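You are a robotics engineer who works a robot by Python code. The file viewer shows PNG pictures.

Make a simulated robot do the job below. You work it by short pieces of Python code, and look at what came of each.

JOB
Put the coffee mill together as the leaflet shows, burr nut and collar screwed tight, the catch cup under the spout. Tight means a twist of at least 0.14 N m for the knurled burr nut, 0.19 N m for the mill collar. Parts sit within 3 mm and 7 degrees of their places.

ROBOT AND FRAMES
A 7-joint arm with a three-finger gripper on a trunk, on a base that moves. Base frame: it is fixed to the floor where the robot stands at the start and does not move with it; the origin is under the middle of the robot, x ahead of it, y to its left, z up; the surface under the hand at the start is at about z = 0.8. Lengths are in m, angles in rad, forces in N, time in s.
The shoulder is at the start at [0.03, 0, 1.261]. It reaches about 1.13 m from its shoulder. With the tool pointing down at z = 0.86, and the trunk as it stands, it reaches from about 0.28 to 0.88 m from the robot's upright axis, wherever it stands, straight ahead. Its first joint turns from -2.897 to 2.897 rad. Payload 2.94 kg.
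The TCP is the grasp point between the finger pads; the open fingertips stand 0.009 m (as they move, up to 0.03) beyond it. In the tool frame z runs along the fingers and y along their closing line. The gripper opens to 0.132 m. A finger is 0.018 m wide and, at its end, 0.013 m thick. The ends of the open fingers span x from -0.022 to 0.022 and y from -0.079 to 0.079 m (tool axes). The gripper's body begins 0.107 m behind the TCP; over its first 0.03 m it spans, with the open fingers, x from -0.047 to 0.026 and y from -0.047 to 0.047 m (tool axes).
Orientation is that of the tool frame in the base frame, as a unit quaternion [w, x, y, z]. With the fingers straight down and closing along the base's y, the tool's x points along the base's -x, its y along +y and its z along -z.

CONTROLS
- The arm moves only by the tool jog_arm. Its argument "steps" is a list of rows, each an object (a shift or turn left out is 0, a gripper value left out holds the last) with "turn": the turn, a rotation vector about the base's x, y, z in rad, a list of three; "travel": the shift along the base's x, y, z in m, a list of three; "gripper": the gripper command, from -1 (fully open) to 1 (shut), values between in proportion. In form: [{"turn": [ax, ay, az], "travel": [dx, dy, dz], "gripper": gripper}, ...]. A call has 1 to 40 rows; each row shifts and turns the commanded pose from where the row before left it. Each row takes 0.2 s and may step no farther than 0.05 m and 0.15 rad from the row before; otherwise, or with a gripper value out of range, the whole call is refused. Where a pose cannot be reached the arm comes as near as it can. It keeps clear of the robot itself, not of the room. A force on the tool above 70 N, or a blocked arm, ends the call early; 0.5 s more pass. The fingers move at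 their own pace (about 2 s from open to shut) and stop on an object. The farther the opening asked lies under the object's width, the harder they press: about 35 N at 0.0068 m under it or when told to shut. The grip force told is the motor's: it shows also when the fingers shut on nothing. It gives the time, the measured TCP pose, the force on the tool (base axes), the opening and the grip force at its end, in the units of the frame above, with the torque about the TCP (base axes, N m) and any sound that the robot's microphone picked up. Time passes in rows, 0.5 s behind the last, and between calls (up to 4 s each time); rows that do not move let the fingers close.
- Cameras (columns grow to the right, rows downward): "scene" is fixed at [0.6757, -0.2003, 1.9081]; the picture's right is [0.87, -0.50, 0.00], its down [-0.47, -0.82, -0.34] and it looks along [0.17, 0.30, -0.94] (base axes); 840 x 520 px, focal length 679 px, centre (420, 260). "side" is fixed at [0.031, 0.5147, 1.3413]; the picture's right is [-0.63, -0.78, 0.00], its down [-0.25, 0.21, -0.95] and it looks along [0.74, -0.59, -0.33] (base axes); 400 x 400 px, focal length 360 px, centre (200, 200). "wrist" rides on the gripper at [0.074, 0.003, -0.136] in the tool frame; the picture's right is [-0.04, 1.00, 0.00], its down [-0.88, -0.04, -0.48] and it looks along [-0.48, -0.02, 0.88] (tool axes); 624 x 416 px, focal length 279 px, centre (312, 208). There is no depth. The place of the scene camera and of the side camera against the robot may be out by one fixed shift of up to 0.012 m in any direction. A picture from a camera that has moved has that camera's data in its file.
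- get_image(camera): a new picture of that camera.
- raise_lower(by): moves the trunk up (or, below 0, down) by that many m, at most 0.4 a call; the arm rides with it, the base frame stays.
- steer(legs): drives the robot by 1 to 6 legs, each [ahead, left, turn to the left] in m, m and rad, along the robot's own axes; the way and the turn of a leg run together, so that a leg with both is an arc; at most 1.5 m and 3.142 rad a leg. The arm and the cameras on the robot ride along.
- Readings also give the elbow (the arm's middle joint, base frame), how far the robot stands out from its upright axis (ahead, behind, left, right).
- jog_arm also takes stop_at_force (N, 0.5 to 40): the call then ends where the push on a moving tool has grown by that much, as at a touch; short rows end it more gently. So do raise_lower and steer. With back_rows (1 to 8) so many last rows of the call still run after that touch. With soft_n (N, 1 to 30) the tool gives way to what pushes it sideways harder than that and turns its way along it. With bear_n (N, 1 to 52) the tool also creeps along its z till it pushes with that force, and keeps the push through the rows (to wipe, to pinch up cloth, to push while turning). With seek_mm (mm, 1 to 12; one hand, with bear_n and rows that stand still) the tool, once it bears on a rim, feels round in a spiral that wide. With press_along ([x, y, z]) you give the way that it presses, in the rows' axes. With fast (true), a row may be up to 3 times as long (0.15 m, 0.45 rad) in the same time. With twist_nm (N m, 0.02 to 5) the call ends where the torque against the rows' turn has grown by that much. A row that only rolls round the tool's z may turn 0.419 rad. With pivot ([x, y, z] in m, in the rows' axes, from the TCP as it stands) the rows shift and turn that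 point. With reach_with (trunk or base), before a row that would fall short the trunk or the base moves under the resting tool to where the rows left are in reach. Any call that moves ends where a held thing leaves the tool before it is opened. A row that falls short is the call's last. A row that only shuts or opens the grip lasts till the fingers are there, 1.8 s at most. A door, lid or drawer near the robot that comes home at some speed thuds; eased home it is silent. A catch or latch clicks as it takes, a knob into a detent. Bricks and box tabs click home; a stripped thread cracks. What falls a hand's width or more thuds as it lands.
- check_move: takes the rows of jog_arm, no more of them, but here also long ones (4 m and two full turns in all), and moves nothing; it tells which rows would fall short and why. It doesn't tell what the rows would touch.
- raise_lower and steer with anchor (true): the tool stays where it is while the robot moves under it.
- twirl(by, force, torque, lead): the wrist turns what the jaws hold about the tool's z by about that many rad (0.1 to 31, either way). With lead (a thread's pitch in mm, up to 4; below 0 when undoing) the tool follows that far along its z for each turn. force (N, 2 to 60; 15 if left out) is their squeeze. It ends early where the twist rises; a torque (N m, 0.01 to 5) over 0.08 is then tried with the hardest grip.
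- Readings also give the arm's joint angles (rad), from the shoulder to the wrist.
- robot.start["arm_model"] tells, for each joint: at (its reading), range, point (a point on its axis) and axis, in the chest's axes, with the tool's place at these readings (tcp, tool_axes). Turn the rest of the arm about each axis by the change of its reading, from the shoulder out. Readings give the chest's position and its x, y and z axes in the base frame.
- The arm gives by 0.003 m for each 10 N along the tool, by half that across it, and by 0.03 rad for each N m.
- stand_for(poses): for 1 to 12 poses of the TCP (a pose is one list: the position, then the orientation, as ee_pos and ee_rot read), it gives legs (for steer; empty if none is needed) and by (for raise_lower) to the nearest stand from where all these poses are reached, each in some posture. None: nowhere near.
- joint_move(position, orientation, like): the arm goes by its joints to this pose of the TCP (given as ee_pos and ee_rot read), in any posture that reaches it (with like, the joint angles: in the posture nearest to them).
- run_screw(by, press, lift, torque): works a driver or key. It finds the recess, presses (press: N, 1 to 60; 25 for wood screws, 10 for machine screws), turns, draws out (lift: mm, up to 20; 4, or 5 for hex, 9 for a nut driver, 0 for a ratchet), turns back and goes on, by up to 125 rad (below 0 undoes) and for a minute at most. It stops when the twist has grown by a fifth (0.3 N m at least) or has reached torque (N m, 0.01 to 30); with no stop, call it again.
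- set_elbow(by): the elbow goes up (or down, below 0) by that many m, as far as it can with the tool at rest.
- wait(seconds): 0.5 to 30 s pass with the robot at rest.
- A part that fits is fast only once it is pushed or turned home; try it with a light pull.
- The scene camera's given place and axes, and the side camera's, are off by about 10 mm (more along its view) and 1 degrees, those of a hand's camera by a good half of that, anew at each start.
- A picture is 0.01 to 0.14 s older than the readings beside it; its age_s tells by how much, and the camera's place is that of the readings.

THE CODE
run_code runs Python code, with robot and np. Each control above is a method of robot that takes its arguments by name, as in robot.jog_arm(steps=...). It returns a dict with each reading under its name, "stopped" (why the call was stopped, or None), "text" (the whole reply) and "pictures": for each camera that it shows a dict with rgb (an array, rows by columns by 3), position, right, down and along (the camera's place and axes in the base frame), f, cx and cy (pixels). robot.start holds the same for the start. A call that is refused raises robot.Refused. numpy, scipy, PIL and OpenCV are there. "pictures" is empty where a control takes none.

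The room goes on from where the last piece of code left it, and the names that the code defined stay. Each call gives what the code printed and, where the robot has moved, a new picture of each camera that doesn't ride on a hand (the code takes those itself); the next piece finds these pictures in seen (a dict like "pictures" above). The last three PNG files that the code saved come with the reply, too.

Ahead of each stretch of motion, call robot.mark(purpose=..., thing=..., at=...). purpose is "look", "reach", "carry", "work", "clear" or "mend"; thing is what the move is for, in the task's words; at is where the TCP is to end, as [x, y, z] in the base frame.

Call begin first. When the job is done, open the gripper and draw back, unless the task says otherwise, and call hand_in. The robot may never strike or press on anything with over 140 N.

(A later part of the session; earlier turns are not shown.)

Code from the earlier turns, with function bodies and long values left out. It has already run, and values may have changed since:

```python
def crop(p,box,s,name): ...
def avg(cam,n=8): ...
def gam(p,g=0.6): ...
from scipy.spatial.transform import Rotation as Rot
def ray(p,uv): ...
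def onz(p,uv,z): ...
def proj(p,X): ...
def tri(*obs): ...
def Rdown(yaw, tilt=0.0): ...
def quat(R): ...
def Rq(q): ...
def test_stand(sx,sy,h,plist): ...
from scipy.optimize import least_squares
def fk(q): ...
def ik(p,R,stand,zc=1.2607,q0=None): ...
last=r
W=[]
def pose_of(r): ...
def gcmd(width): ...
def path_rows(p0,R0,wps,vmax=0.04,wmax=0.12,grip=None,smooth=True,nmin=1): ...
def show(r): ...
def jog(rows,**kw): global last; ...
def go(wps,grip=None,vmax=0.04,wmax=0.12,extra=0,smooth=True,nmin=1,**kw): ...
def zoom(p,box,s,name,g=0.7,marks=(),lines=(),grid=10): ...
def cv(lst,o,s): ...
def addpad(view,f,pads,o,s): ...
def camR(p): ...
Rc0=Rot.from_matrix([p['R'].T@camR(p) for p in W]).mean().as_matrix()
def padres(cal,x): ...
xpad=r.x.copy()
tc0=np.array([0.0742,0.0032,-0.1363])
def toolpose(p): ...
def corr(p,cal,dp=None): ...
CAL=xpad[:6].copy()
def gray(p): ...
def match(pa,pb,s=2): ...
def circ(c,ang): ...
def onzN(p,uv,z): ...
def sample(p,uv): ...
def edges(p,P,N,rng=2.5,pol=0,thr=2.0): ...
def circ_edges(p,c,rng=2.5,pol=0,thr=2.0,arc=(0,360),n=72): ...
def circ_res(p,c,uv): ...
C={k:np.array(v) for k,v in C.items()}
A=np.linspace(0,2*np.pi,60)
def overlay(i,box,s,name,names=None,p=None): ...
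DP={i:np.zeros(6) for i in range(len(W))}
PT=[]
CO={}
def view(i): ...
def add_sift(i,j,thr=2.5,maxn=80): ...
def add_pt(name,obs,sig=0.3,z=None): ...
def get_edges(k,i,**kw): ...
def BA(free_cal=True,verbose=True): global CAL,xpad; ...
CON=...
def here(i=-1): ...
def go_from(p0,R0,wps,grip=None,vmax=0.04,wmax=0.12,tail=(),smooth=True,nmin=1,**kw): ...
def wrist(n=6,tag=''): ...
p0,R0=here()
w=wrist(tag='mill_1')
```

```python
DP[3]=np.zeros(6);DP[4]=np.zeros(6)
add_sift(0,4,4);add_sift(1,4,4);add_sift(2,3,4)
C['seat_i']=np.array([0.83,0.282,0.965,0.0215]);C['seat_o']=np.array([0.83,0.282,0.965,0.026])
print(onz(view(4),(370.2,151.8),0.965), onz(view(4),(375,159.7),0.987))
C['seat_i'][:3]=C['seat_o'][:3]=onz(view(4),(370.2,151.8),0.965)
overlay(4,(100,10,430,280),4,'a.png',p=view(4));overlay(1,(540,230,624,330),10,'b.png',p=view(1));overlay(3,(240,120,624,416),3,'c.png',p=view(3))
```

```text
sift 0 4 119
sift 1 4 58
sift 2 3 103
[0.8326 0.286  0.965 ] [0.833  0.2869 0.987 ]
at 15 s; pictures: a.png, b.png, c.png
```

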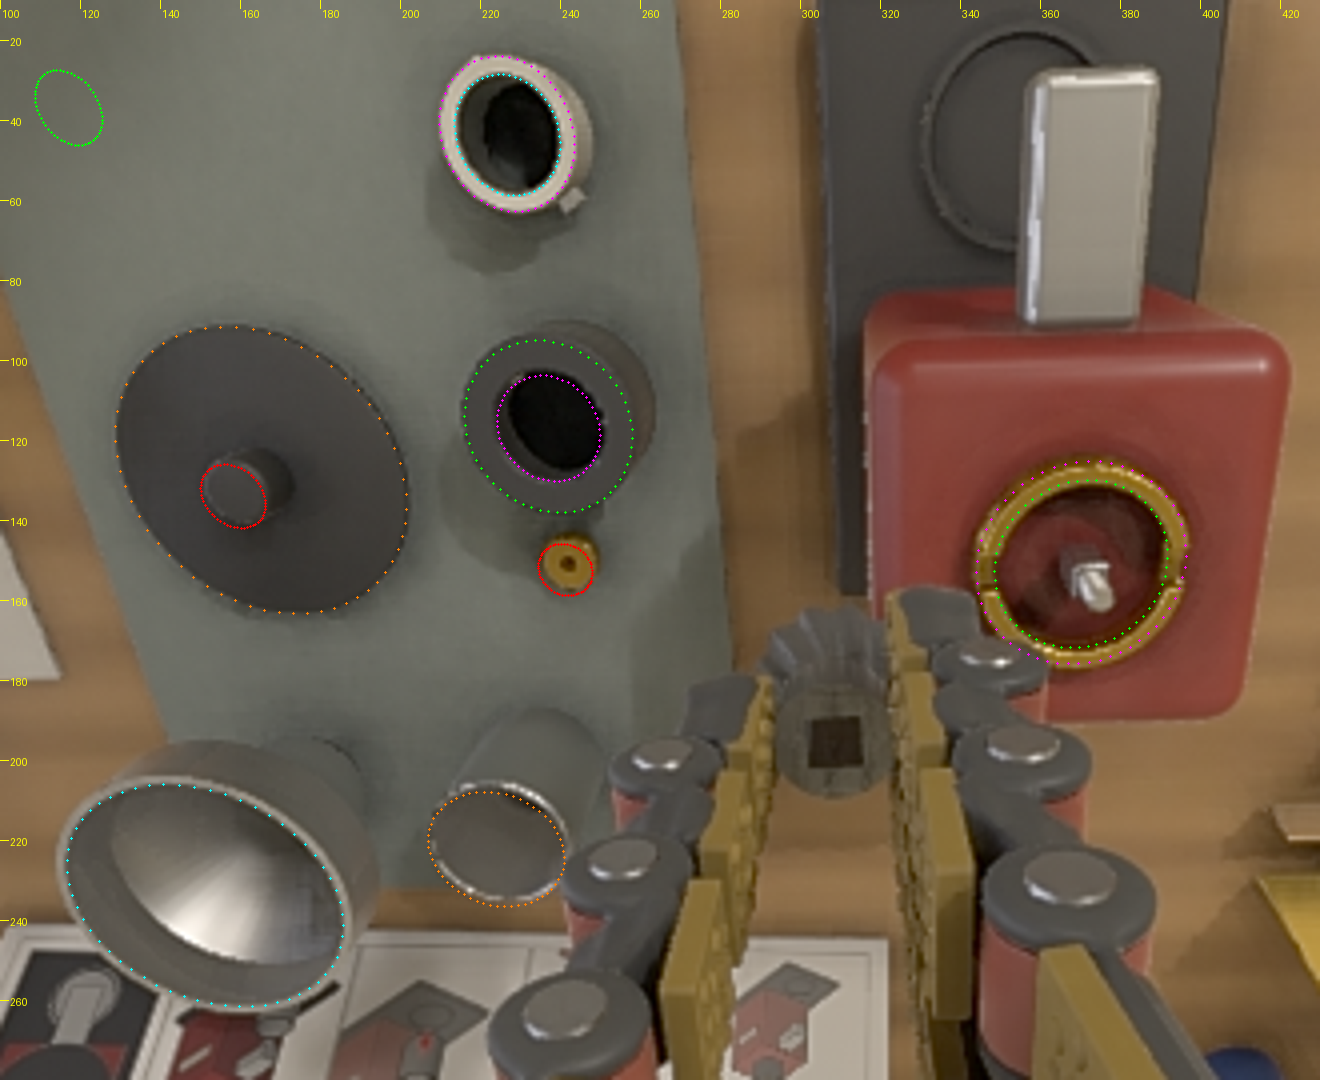

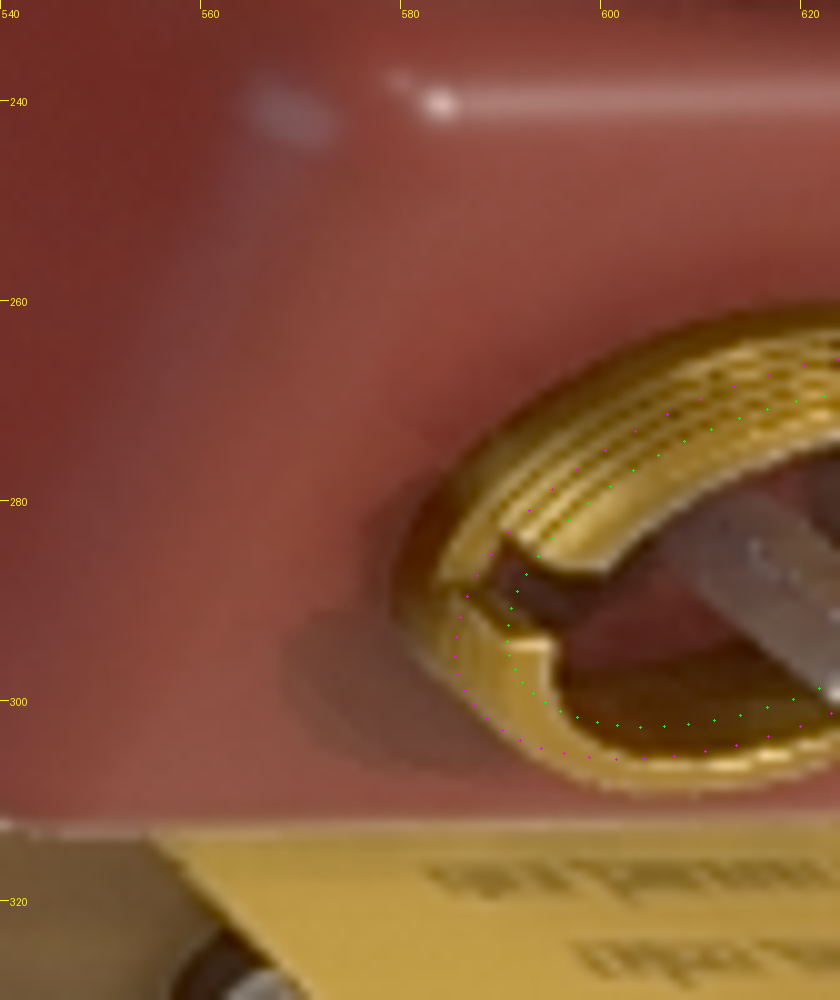

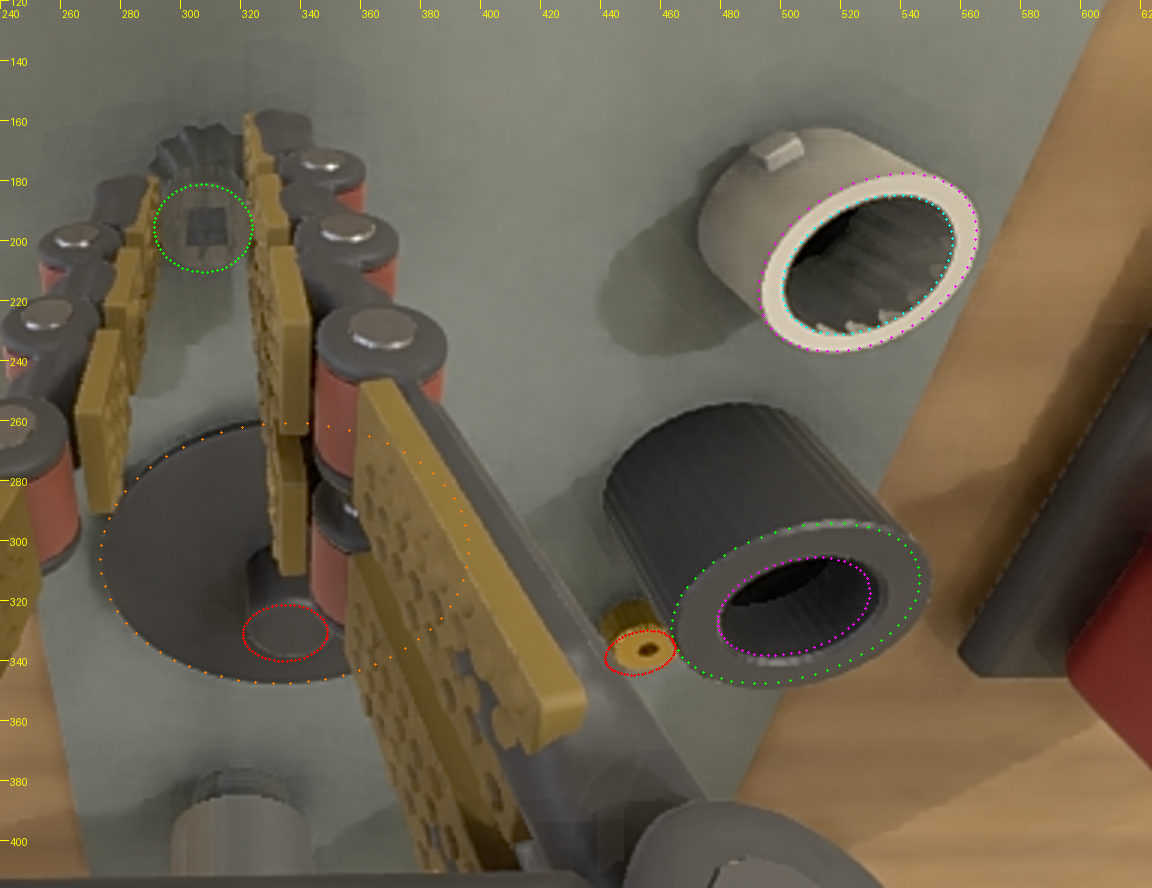

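```python
add_pt('notchR_far_in',[(1,(595.3,294.2)),(4,(349.4,158))],sig=0.5)
add_pt('notchR_near_in',[(1,(600.2,287)),(4,(349.7,149))],sig=0.5)
add_pt('nut',[(0,(349.5,191.9)),(3,(456.2,336.4)),(4,(242.1,150.8))])
print(PT[-3]['X'],PT[-2]['X'],PT[-1]['X'])
zs=PT[-2]['X'][2]
C['seat_i'][:3]=C['seat_o'][:3]=onz(view(4),(370.2,152.1),zs); C['seat_i'][3]=0.021;C['seat_o'][3]=0.0255
C['nut'][:3]=PT[-1]['X']
C['collar_o'][3]=0.0295;C['collar_i'][3]=0.018
for it in range(2):
    for i in (3,4):
        get_edges('ring_o',i,pol=-1,rng=1.5,thr=5);get_edges('ring_i',i,pol=1,rng=1.5,arc=(100,330))
    get_edges('lid',4,pol=1,rng=2,arc=(-130,50));get_edges('lid',3,pol=1,rng=2,arc=(-70,20));get_edges('hopper',4,pol=1,rng=1.5)
    get_edges('seat_i',4,pol=1,rng=2,thr=5);get_edges('seat_i',1,pol=1,rng=2,thr=5,arc=(225,380))
    for i in (0,2,3,4):
        get_edges('collar_i',i,pol=1,rng=2,thr=3,arc=(110,290))
        get_edges('collar_o',i,pol=1,rng=2,thr=3,arc=(-20,110) if i<4 else (-130,50))
    CON=[lambda c:(c['ring_o'][:3]-c['ring_i'][:3])/0.0002,lambda c:(c['collar_o'][:3]-c['collar_i'][:3])/0.0002]
    BA(verbose=it==1)
C['seat_o'][:3]=C['seat_i'][:3]
overlay(4,(280,100,440,230),8,'a.png',p=view(4));overlay(1,(540,230,624,330),10,'b.png',p=view(1))
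```

```text
[0.8445 0.2679 0.9697] [0.8358 0.2645 0.9699] [0.9338 0.1427 0.8127]

CAL [ 0.0059 -0.0066 -0.0063  0.0028  0.0029  0.0034] sd [0.0015 0.0018 0.0019 0.0004 0.0003 0.0009]
pad [0.0087 0.013  0.0304 0.0011 0.0252 0.0314 0.0513 0.0577 0.0772 0.0294]
ring_o 0 72 0.26; ring_i 0 72 0.19; ring_o 1 71 0.26; ring_i 1 72 0.14; ring_o 2 71 0.21; ring_i 2 72 0.18; lid 0 69 0.13; lid 1 69 0.17; lid 2 72 0.18; cone 1 72 0.22; cone 2 72 0.27; hopper 0 72 0.3; hopper 1 72 0.15; ring_o 3 72 0.19; ring_i 3 72 0.19; ring_o 4 71 0.24; ring_i 4 72 0.17; lid 4 72 0.19; lid 3 72 0.24; hopper 4 72 0.11; seat_i 4 70 0.52; seat_i 1 63 0.23; collar_i 0 72 0.22; collar_o 0 60 0.48; collar_i 2 71 0.66; collar_o 2 67 0.37; collar_i 3 72 0.42; collar_o 3 72 0.3; collar_i 4 72 0.58; collar_o 4 61 0.34; 
CAL [ 0.0061 -0.0065 -0.0063  0.0028  0.0029  0.0034] sd [0.0015 0.0018 0.0019 0.0004 0.0003 0.0009]
pad [0.0087 0.013  0.0304 0.0011 0.0252 0.0314 0.0513 0.0577 0.0772 0.0294]
0 high [ 0.     -0.0004 -0.0007 -0.0001 -0.      0.0002]
1 cone_mid [-0.0018  0.0002  0.0014 -0.0002  0.0002 -0.0005]
2 cone_near [-0.0002  0.0017 -0.001   0.0002  0.0004  0.0004]
3 cone_grip [ 0.0016 -0.0011  0.0005  0.0001 -0.0001 -0.0005]
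4 mill_1 [ 0.0008 -0.     -0.0001  0.     -0.0005  0.0003]
collar_i [0.8772 0.131  0.8447 0.0185] [0.0007 0.0005 0.0011 0.0001]
collar_o [0.8773 0.131  0.8448 0.0296] [0.0007 0.0005 0.0011 0.0001]
cone [ 0.8373 -0.0357  0.8278  0.0101] [0.0008 0.0005 0.0018 0.0001]
hopper [1.0692 0.0599 0.9017 0.0488] [0.0009 0.0006 0.0011 0.0001]
lid [0.9424 0.0262 0.8092 0.0538] [0.0008 0.0005 0.0012 0.0002]
ring_i [0.7979 0.0968 0.8293 0.0166] [0.0006 0.0005 0.0012 0.0001]
ring_o [0.7979 0.0967 0.8293 0.0211] [0.0006 0.0005 0.0012 0.0001]
seat_i [0.8321 0.2853 0.9705 0.0211] [0.0007 0.0007 0.0011 0.0001]
matFR [ 0.8146 -0.1071  0.8055]
matFL [0.7243 0.1234 0.801 ]
cone [ 0.8373 -0.0357  0.8267]
notchR_far_in [0.8442 0.2677 0.9702]
notchR_near_in [0.8356 0.2643 0.9704]
nut [0.9339 0.1432 0.8126]
at 15 s; pictures: a.png, b.png
```

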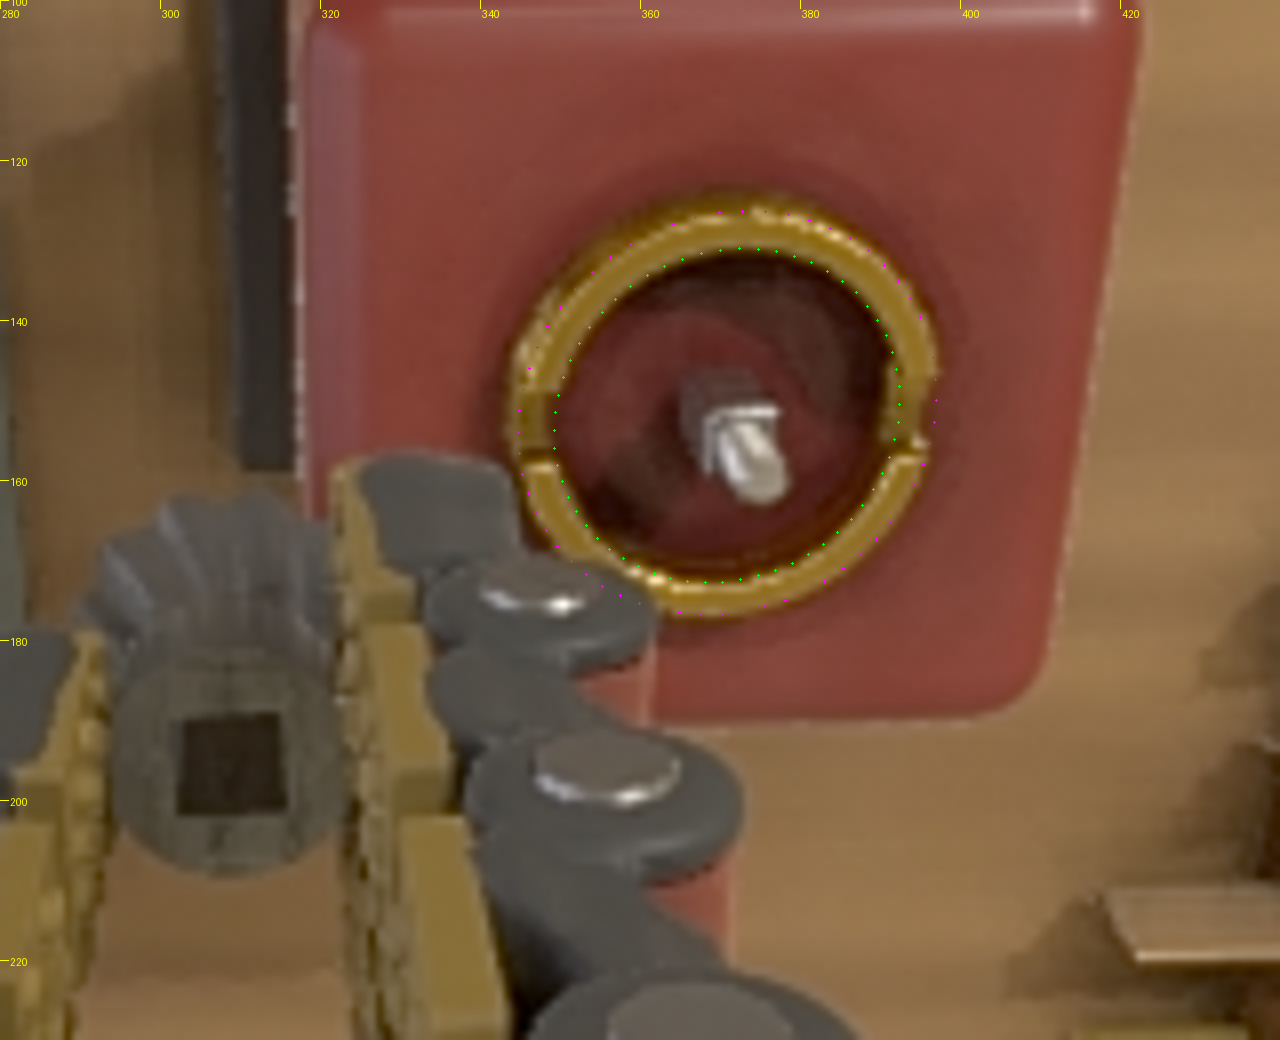

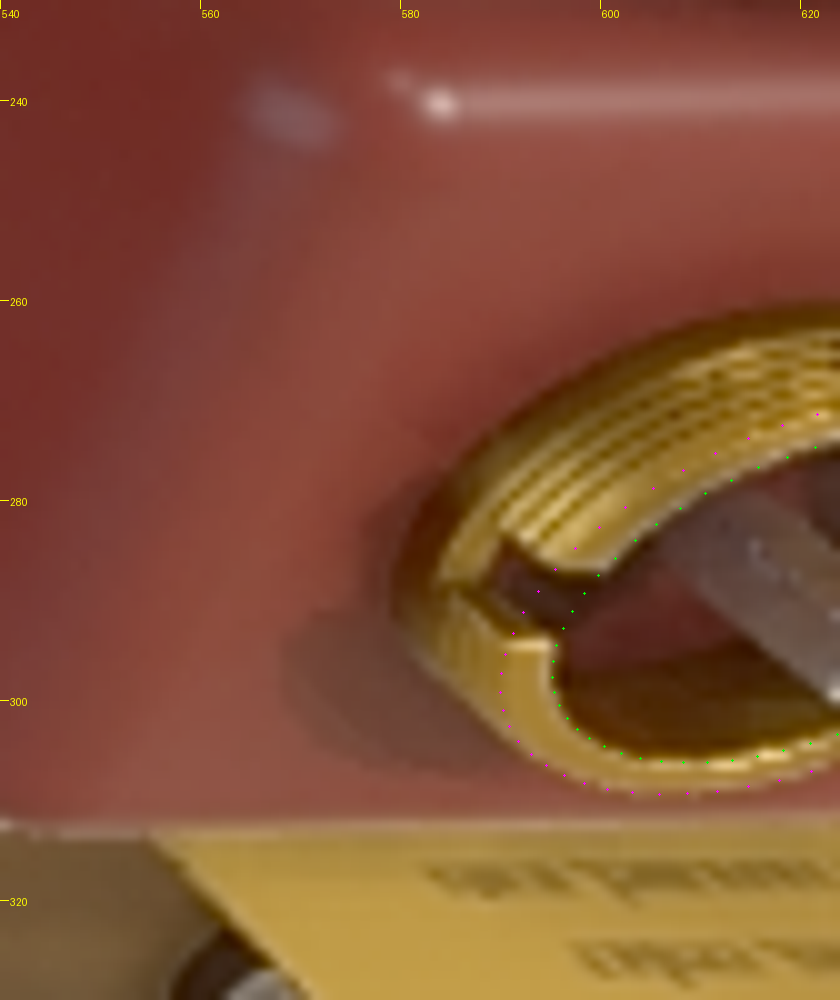

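```python
def line_edges(p,a,b,n=30,rng=2,pol=0,thr=2):
    a=np.array(a,float);b=np.array(b,float);P=a+(b-a)*np.linspace(0,1,n)[:,None];d=(b-a)/np.linalg.norm(b-a)
    return edges(p,P,np.tile([d[1],-d[0]],(n,1)),rng,pol,thr)
def line_dir(p,uv,z):
    X=onzN(p,uv,z)[:,:2];m=X.mean(0);d=np.linalg.svd(X-m)[2][0]; a=np.arctan2(d[1],d[0])%(np.pi/2)
    return a,m,d
v=view(4)
for n,a,b,z in [('back',(364,190.8),(402,189.7),0.955),('left',(422.3,106),(411.6,178),0.955),('baseF',(308,6),(403,2.5),0.812),('spoutR',(357.5,35),(354.5,88),0.95),('spoutL',(389.7,33),(385.3,88),0.95)]:
    print(n,line_dir(v,line_edges(v,a,b),z))
ax=C['seat_i'][:2]
for z in (0.958,0.975,0.98,0.985,0.99,0.995): print(z,proj(v,[*ax,z]))
def toolview(p):
    q=dict(p);Rc=Rot.from_rotvec(CAL[:3]).as_matrix()@Rc0;q['position']=tc0+CAL[3:];q['right'],q['down'],q['along']=Rc.T;return q
def fit_sq(p,c,rng=1.5,it=2):
    # c: x,y,z,half,yaw
    c=np.array(c,float)
    def cor(c): return np.array([[c[0]+c[3]*np.sqrt(2)*np.cos(c[4]+np.pi/4+k*np.pi/2),c[1]+c[3]*np.sqrt(2)*np.sin(c[4]+np.pi/4+k*np.pi/2),c[2]] for k in range(4)])
    for _ in range(it):
        U=proj(p,cor(c));E=[line_edges(p,U[k]*.85+U[(k+1)%4]*.15,U[k]*.15+U[(k+1)%4]*.85,12,rng) for k in range(4)]
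        def f(x):
            cc=np.array([x[0],x[1],c[2],x[2],x[3]]);U=proj(p,cor(cc));o=[]
            for k in range(4):
                d=U[(k+1)%4]-U[k];d/=np.linalg.norm(d);o+=list((E[k]-U[k])@[d[1],-d[0]])
            return o
        r=least_squares(f,c[[0,1,3,4]],x_scale=[.001,.001,.001,.1]);c[[0,1,3,4]]=r.x
    return c,np.sqrt(np.mean(r.fun**2))
v3=view(3); zt=v3['tp'][2]-C['cone'][2]; print('cone top in tool z',zt, v3['tp'])
for i in (3,4):
    tv=toolview(W[i]); c0=onz(tv,(308.8,195.5),zt); print(i,fit_sq(tv,[*c0,0.0043,0]))
print('on mat',fit_sq(view(2),[*C['cone'][:3],0.0043,0.42]))
tv=toolview(W[4]); cs,_=fit_sq(tv,[*c0,0.0043,0])
zoom(W[4],(280,150,340,220),16,'a.png',lines=[proj(tv,circ([cs[0],cs[1],zt,0.0101],A)),proj(tv,circ([cs[0],cs[1],zt+0.027,0.014],A))])
tv2=view(2)
zoom(W[2],(280,135,340,205),16,'b.png',lines=[proj(tv2,circ(C['cone'],A)),proj(tv2,circ([*C['cone'][:2],0.801,0.014],A))])
```

```text
back (np.float64(0.3937652961365701), array([0.8699, 0.3221]), array([-0.3837,  0.9235]))
left (np.float64(0.37210451927610355), array([0.8102, 0.3296]), array([0.9316, 0.3636]))
baseF (np.float64(0.3762389852459769), array([0.7026, 0.2333]), array([-0.3674,  0.9301]))
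spoutR (np.float64(0.37355168089539753), array([0.7568, 0.2405]), array([0.931 , 0.3649]))
spoutL (np.float64(0.37470848964821973), array([0.7537, 0.2683]), array([0.9306, 0.366 ]))
0.958 [368.6056 148.9361]
0.975 [371.6061 154.1882]
0.98 [372.5525 155.8447]
0.985 [373.5304 157.5566]
0.99 [374.5416 159.3266]
0.995 [375.5878 161.1579]
cone top in tool z 0.021062426688113978 [ 0.8375 -0.0361  0.8488]
3 (array([0.0009, 0.0008, 0.0211, 0.0042, 0.0252]), np.float64(0.35691495289487185))
4 (array([0.0009, 0.0008, 0.0211, 0.0042, 0.0153]), np.float64(0.34920184690803735))
on mat (array([ 0.8371, -0.0358,  0.8278,  0.0043,  0.4286]), np.float64(0.11715586765474385))
at 15 s; pictures: a.png, b.png
```

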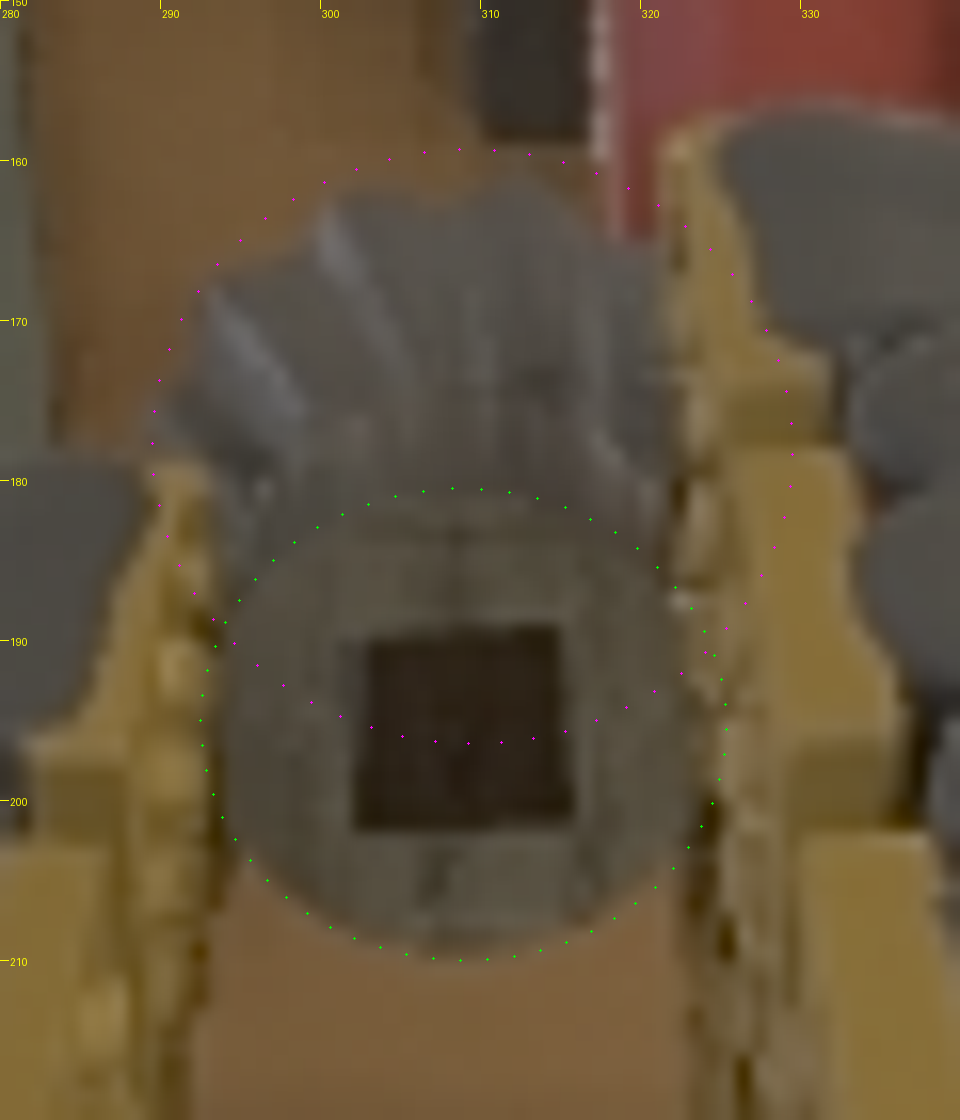

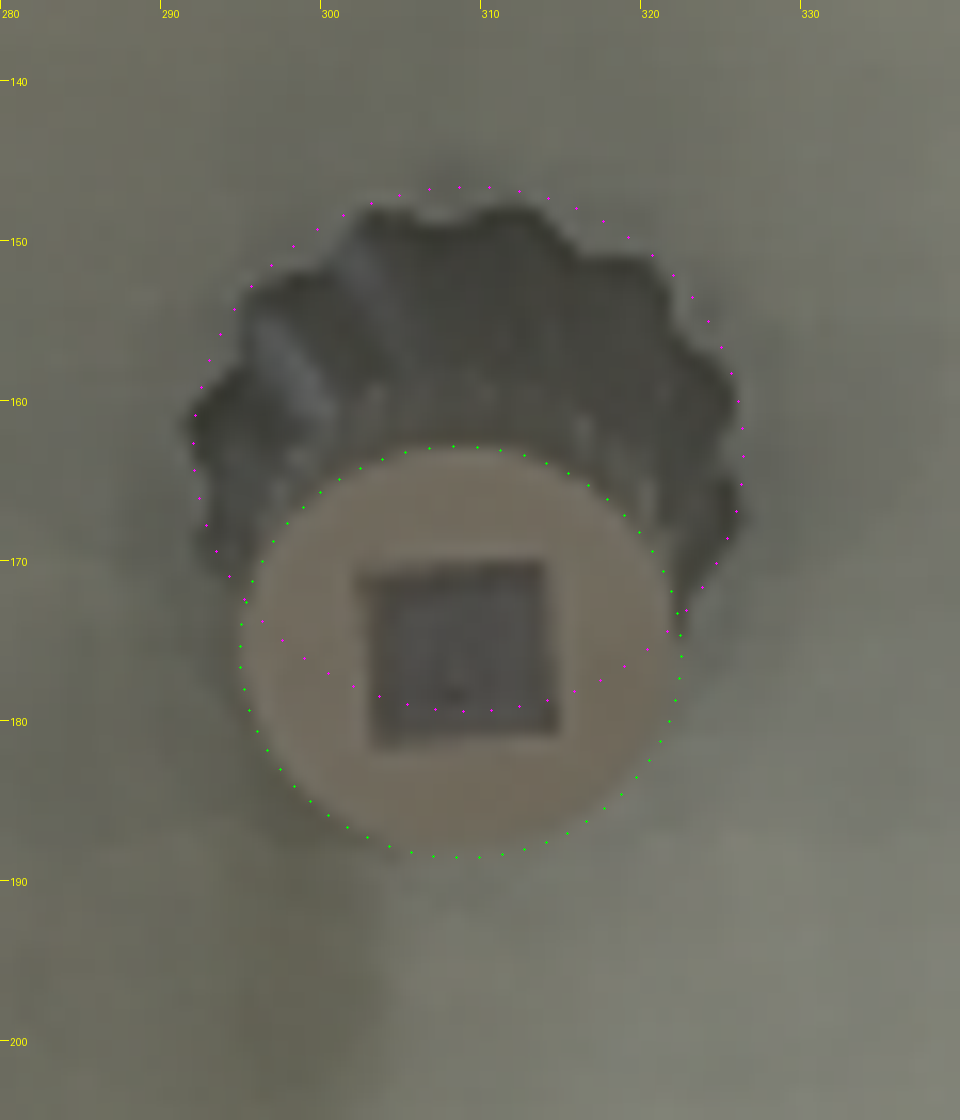

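```python
off_cone=np.array([0.0009,0.0008,0])
Rt=Rdown(0.396); tgt=np.r_[C['seat_i'][:2],1.051]-Rt@off_cone
p0,R0=here(4)
go_from(p0,R0,[([tgt[0]+0.001,tgt[1]-0.006,1.085],Rt),(tgt,Rt)],vmax=0.025)
w=wrist(tag='cone_hover'); crop(w,(0,0,624,416),2,'a.png'); print(tgt,toolpose(w)[0])
i=len(W)-1; DP[i]=np.zeros(6)
overlay(i,(240,110,380,240),8,'b.png',p=view(i),names=['seat_i','seat_o'])
```

```text
t 16.9 stop: None pos [0.8322, 0.2854, 1.0513] rot [0.004, -0.198, 0.98, 0.0] F [0.4, 1.3, -0.8] T [-0.04, 0.02, -0.01] w 0.0187 gf 26.5
    joint angles: [0.028, 0.267, 0.494, 1.677, 0.002, 0.695, -0.044]
    joints allow a turn about the tool's z of: [2.967, -2.967]
[0.8332 0.2849 1.051 ] [0.8323 0.2848 1.0511]
at 17 s; pictures: scene, side, a.png, b.png
```

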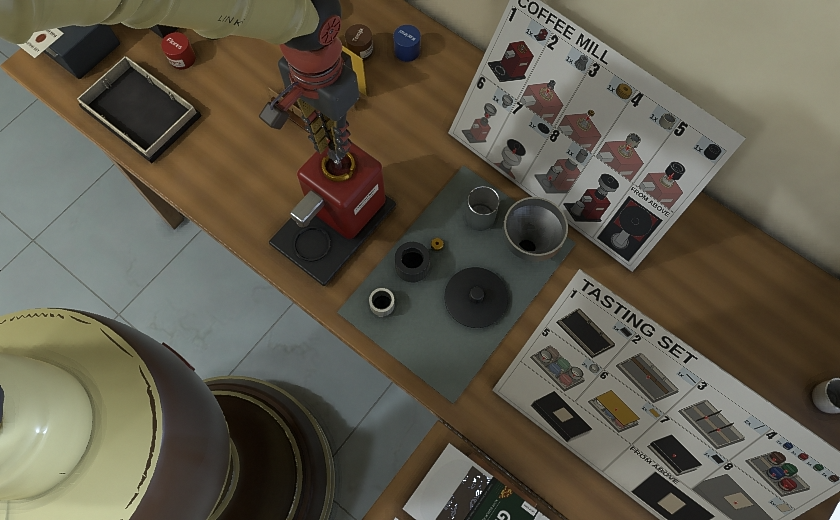

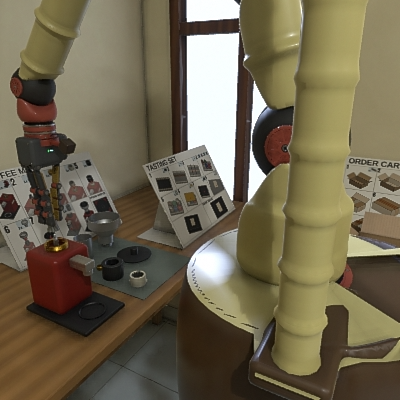

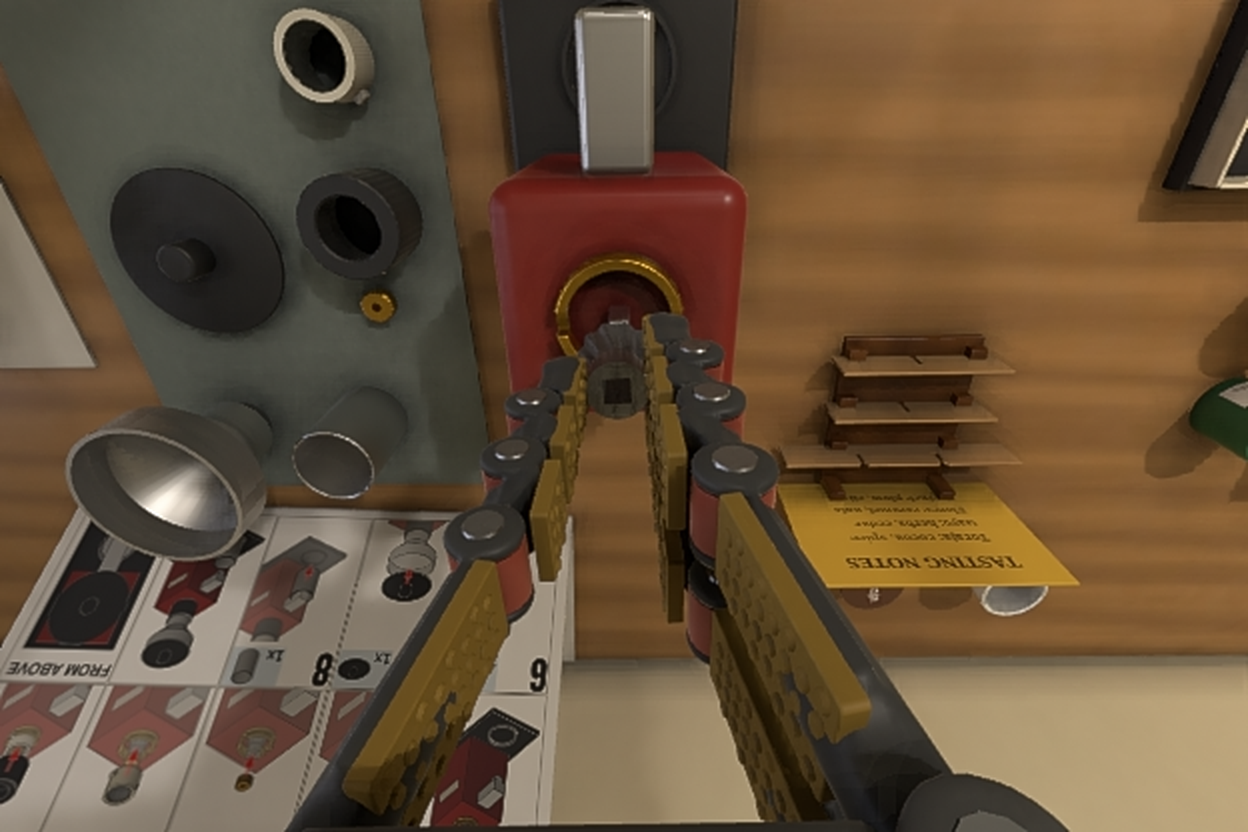

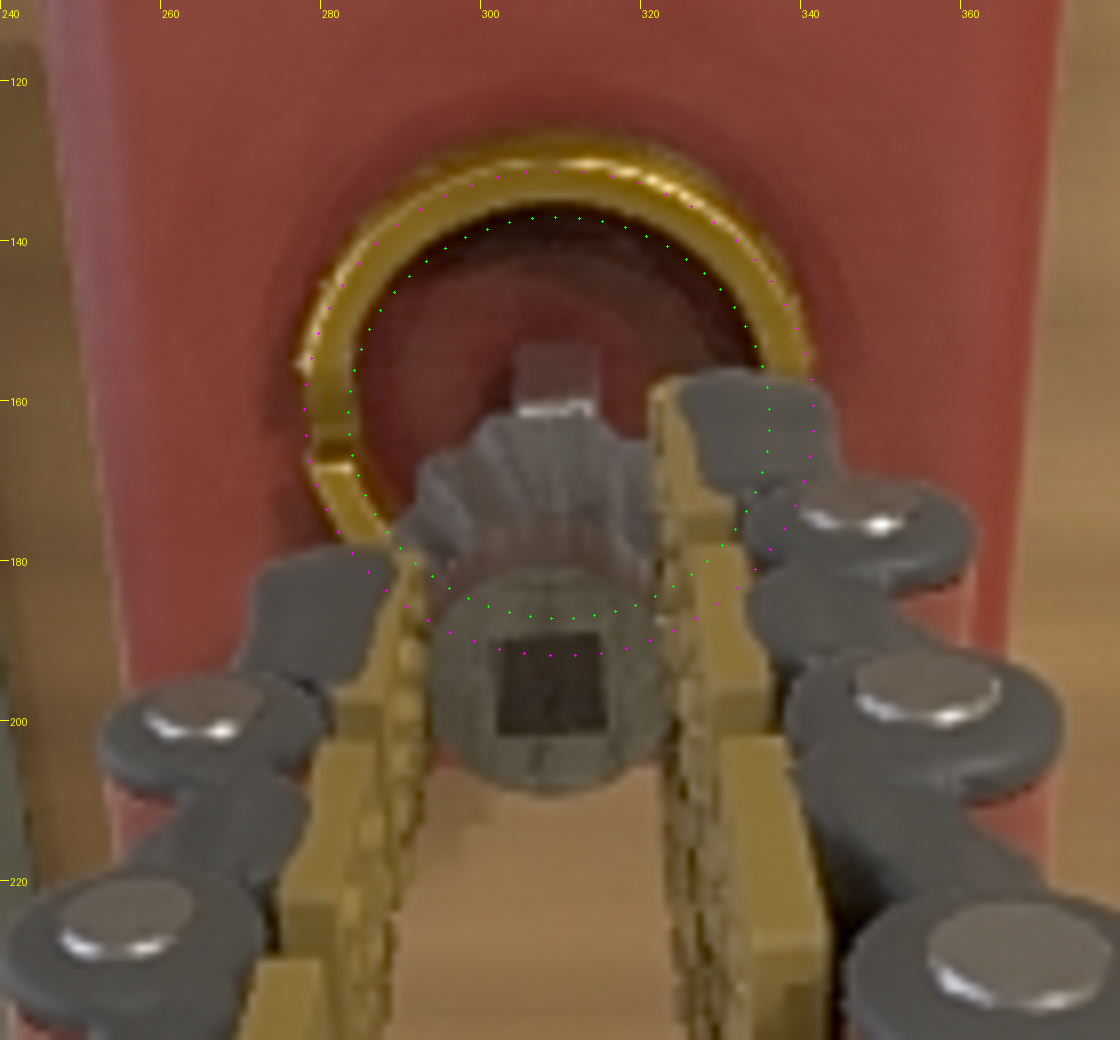

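```python
i=5
add_sift(4,5,4,120);add_sift(0,5,4,50)
add_pt('nut5',[(3,(456.2,336.4)),(5,(189.2,153.5))],sig=1)
PT.pop()
for it in range(2):
    get_edges('ring_o',i,pol=-1,rng=2.5 if it==0 else 1.5,thr=5);get_edges('ring_i',i,pol=1,rng=2.5 if it==0 else 1.5,arc=(100,330))
    get_edges('lid',i,pol=1,rng=2,arc=(-130,50));get_edges('hopper',i,pol=1,rng=2)
    e1=circ_edges(view(i),C['seat_i'],pol=1,rng=2.8,thr=5,arc=(125,278));e2=circ_edges(view(i),C['seat_i'],pol=1,rng=2.8,thr=5,arc=(312,330),n=10)
    CO[('seat_i',i)]=np.r_[e1,e2]
    CO[('seat_i',4)]=np.r_[circ_edges(view(4),C['seat_i'],pol=1,rng=1.5,thr=5,arc=(128,276),n=36),circ_edges(view(4),C['seat_i'],pol=1,rng=1.5,thr=5,arc=(-52,95),n=36)]
    BA(verbose=it==1)
C['seat_o'][:3]=C['seat_i'][:3]
v=view(5); print(v['tp'],Rot.from_matrix(v['tR']@Rdown(0.396).T).as_rotvec())
def sqpts(c,z,h,yaw): return np.array([[c[0]+h*np.sqrt(2)*np.cos(yaw+np.pi/4+k*np.pi/2),c[1]+h*np.sqrt(2)*np.sin(yaw+np.pi/4+k*np.pi/2),z] for k in range(4)])
ax=C['seat_i'][:2]
zoom(W[5],(270,120,350,215),12,'a.png',lines=[proj(v,circ(C['seat_i'],A)),proj(v,sqpts(ax,0.958,0.004,0.376)),proj(v,sqpts(ax,0.98,0.004,0.376))])
v4=view(4)
zoom(W[4],(355,135,390,170),24,'b.png',lines=[proj(v4,circ([*ax,0.991,0.003],A)),proj(v4,sqpts(ax,0.958,0.004,0.376)),proj(v4,sqpts(ax,0.98,0.004,0.376))])
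tv=toolview(W[5]);cs,_=fit_sq(tv,[*c0,0.0043,0]);print(cs)
print('cone bottom centre',v['tp']+v['tR']@[cs[0],cs[1],0.047],ax)
```

```text
sift 4 5 311
sift 0 5 78

CAL [ 0.0054 -0.0068 -0.0075  0.0028  0.0027  0.0035] sd [0.0014 0.0017 0.0018 0.0004 0.0003 0.0009]
pad [0.0087 0.013  0.0303 0.0011 0.0252 0.0314 0.0513 0.0577 0.0771 0.0293]
ring_o 0 72 0.26; ring_i 0 72 0.19; ring_o 1 71 0.27; ring_i 1 72 0.13; ring_o 2 71 0.21; ring_i 2 72 0.18; lid 0 69 0.14; lid 1 69 0.17; lid 2 72 0.17; cone 1 72 0.22; cone 2 72 0.27; hopper 0 72 0.3; hopper 1 72 0.15; ring_o 3 72 0.19; ring_i 3 72 0.2; ring_o 4 71 0.24; ring_i 4 72 0.16; lid 4 72 0.17; lid 3 72 0.25; hopper 4 72 0.12; seat_i 4 71 0.13; seat_i 1 63 0.23; collar_i 0 72 0.22; collar_o 0 60 0.47; collar_i 2 71 0.66; collar_o 2 67 0.38; collar_i 3 72 0.41; collar_o 3 72 0.3; collar_i 4 72 0.58; collar_o 4 61 0.35; ring_o 5 72 0.16; ring_i 5 72 0.14; lid 5 67 0.19; hopper 5 72 0.16; seat_i 5 82 0.14; 
CAL [ 0.0053 -0.0067 -0.0076  0.0028  0.0027  0.0035] sd [0.0014 0.0017 0.0018 0.0004 0.0003 0.0009]
pad [0.0087 0.013  0.0303 0.0011 0.0252 0.0314 0.0513 0.0577 0.0772 0.0292]
0 high [-0.0004 -0.0009 -0.0005 -0.0003 -0.0003  0.    ]
1 cone_mid [-0.002  -0.      0.0016 -0.0002  0.0001 -0.0005]
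2 cone_near [-0.0003  0.0016 -0.0009  0.0002  0.0004  0.0006]
3 cone_grip [ 0.0014 -0.0011  0.0006  0.0001 -0.     -0.0002]
4 mill_1 [ 0.0006  0.0002  0.0002 -0.0003 -0.0009  0.0006]
5 cone_hover [ 0.0007  0.0002  0.      0.0009  0.0005 -0.0003]
collar_i [0.8768 0.1308 0.8453 0.0185] [0.0007 0.0005 0.0011 0.0001]
collar_o [0.8769 0.1308 0.8454 0.0296] [0.0007 0.0005 0.0011 0.0001]
cone [ 0.8372 -0.0356  0.8283  0.0101] [0.0008 0.0004 0.0017 0.0001]
hopper [1.0688 0.0601 0.902  0.0488] [0.0008 0.0006 0.0011 0.0001]
lid [0.9421 0.0264 0.8096 0.0539] [0.0007 0.0005 0.0011 0.0002]
ring_i [0.7977 0.0965 0.83   0.0165] [0.0006 0.0004 0.0011 0.0001]
ring_o [0.7977 0.0965 0.8299 0.0211] [0.0006 0.0004 0.0011 0.    ]
seat_i [0.8316 0.2851 0.9707 0.0211] [0.0007 0.0006 0.001  0.0001]
matFR [ 0.8147 -0.107   0.8058]
matFL [0.7241 0.1231 0.8017]
cone [ 0.8372 -0.0357  0.8271]
notchR_far_in [0.8437 0.2673 0.9706]
notchR_near_in [0.8351 0.2639 0.9708]
nut [0.9335 0.1431 0.8132]
[0.8332 0.2854 1.0508] [-0.0001 -0.0038  0.0007]
[ 0.0009  0.0007  0.0211  0.0042 -0.0072]
cone bottom centre [0.8323 0.2857 1.0038] [0.8316 0.2851]
at 17 s; pictures: a.png, b.png
```

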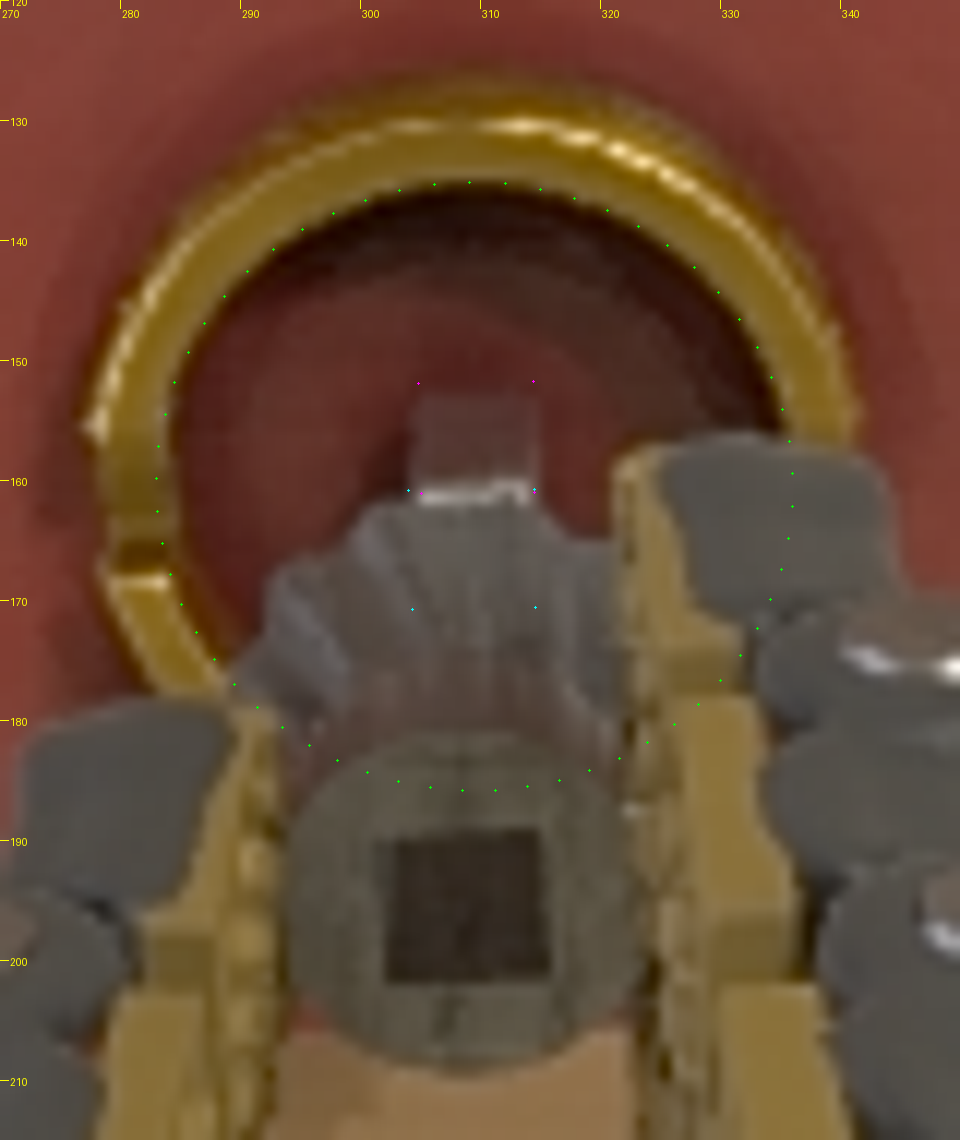

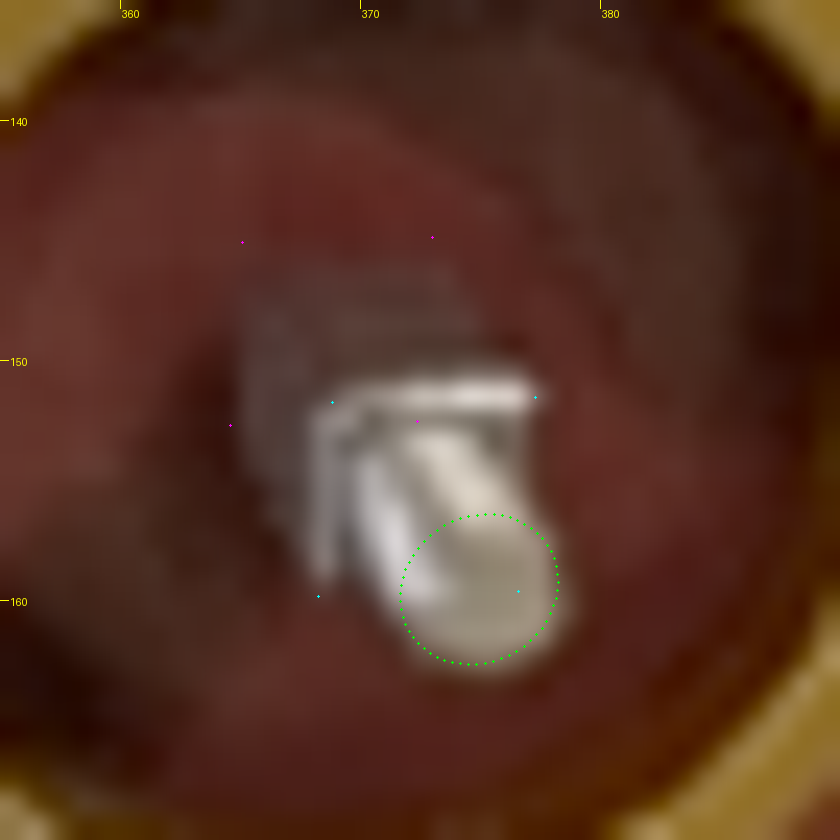

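```python
p0,R0=here(5)
Rt=Rdown(0.394); tgt=np.r_[C['seat_i'][:2],1.043]-Rt@np.array([0.0009,0.0007,0])
rows=path_rows(p0,R0,[(tgt,Rt)],vmax=0.005,smooth=False)+[{'travel':[0,0,-0.004]} for k in range(10)]
jog(rows,stop_at_force=4)
w=wrist(tag='cone_in'); zoom(w,(240,110,380,240),8,'a.png'); print(toolpose(w)[0])
```

```text
t 18.4 stop: stopped in row 5: the force on the tool changed by as much as was asked; the commanded pose now lies on the row's line, as far along as the tool got pos [0.8337, 0.2831, 1.0385] rot [0.004, -0.198, 0.98, 0.0] F [1.0, 1.0, -0.7] T [0.02, 0.02, 0.0] w 0.0187 gf 26.9
    joint angles: [0.03, 0.279, 0.504, 1.677, 0.002, 0.67, -0.045]
    joints allow a turn about the tool's z of: [2.967, -2.967]
    stopped in row 5: the force on the tool changed by as much as was asked; the commanded pose now lies on the row's line, as far along as the tool got
[0.8324 0.2828 1.0386]
at 18 s; pictures: scene, side, a.png
```

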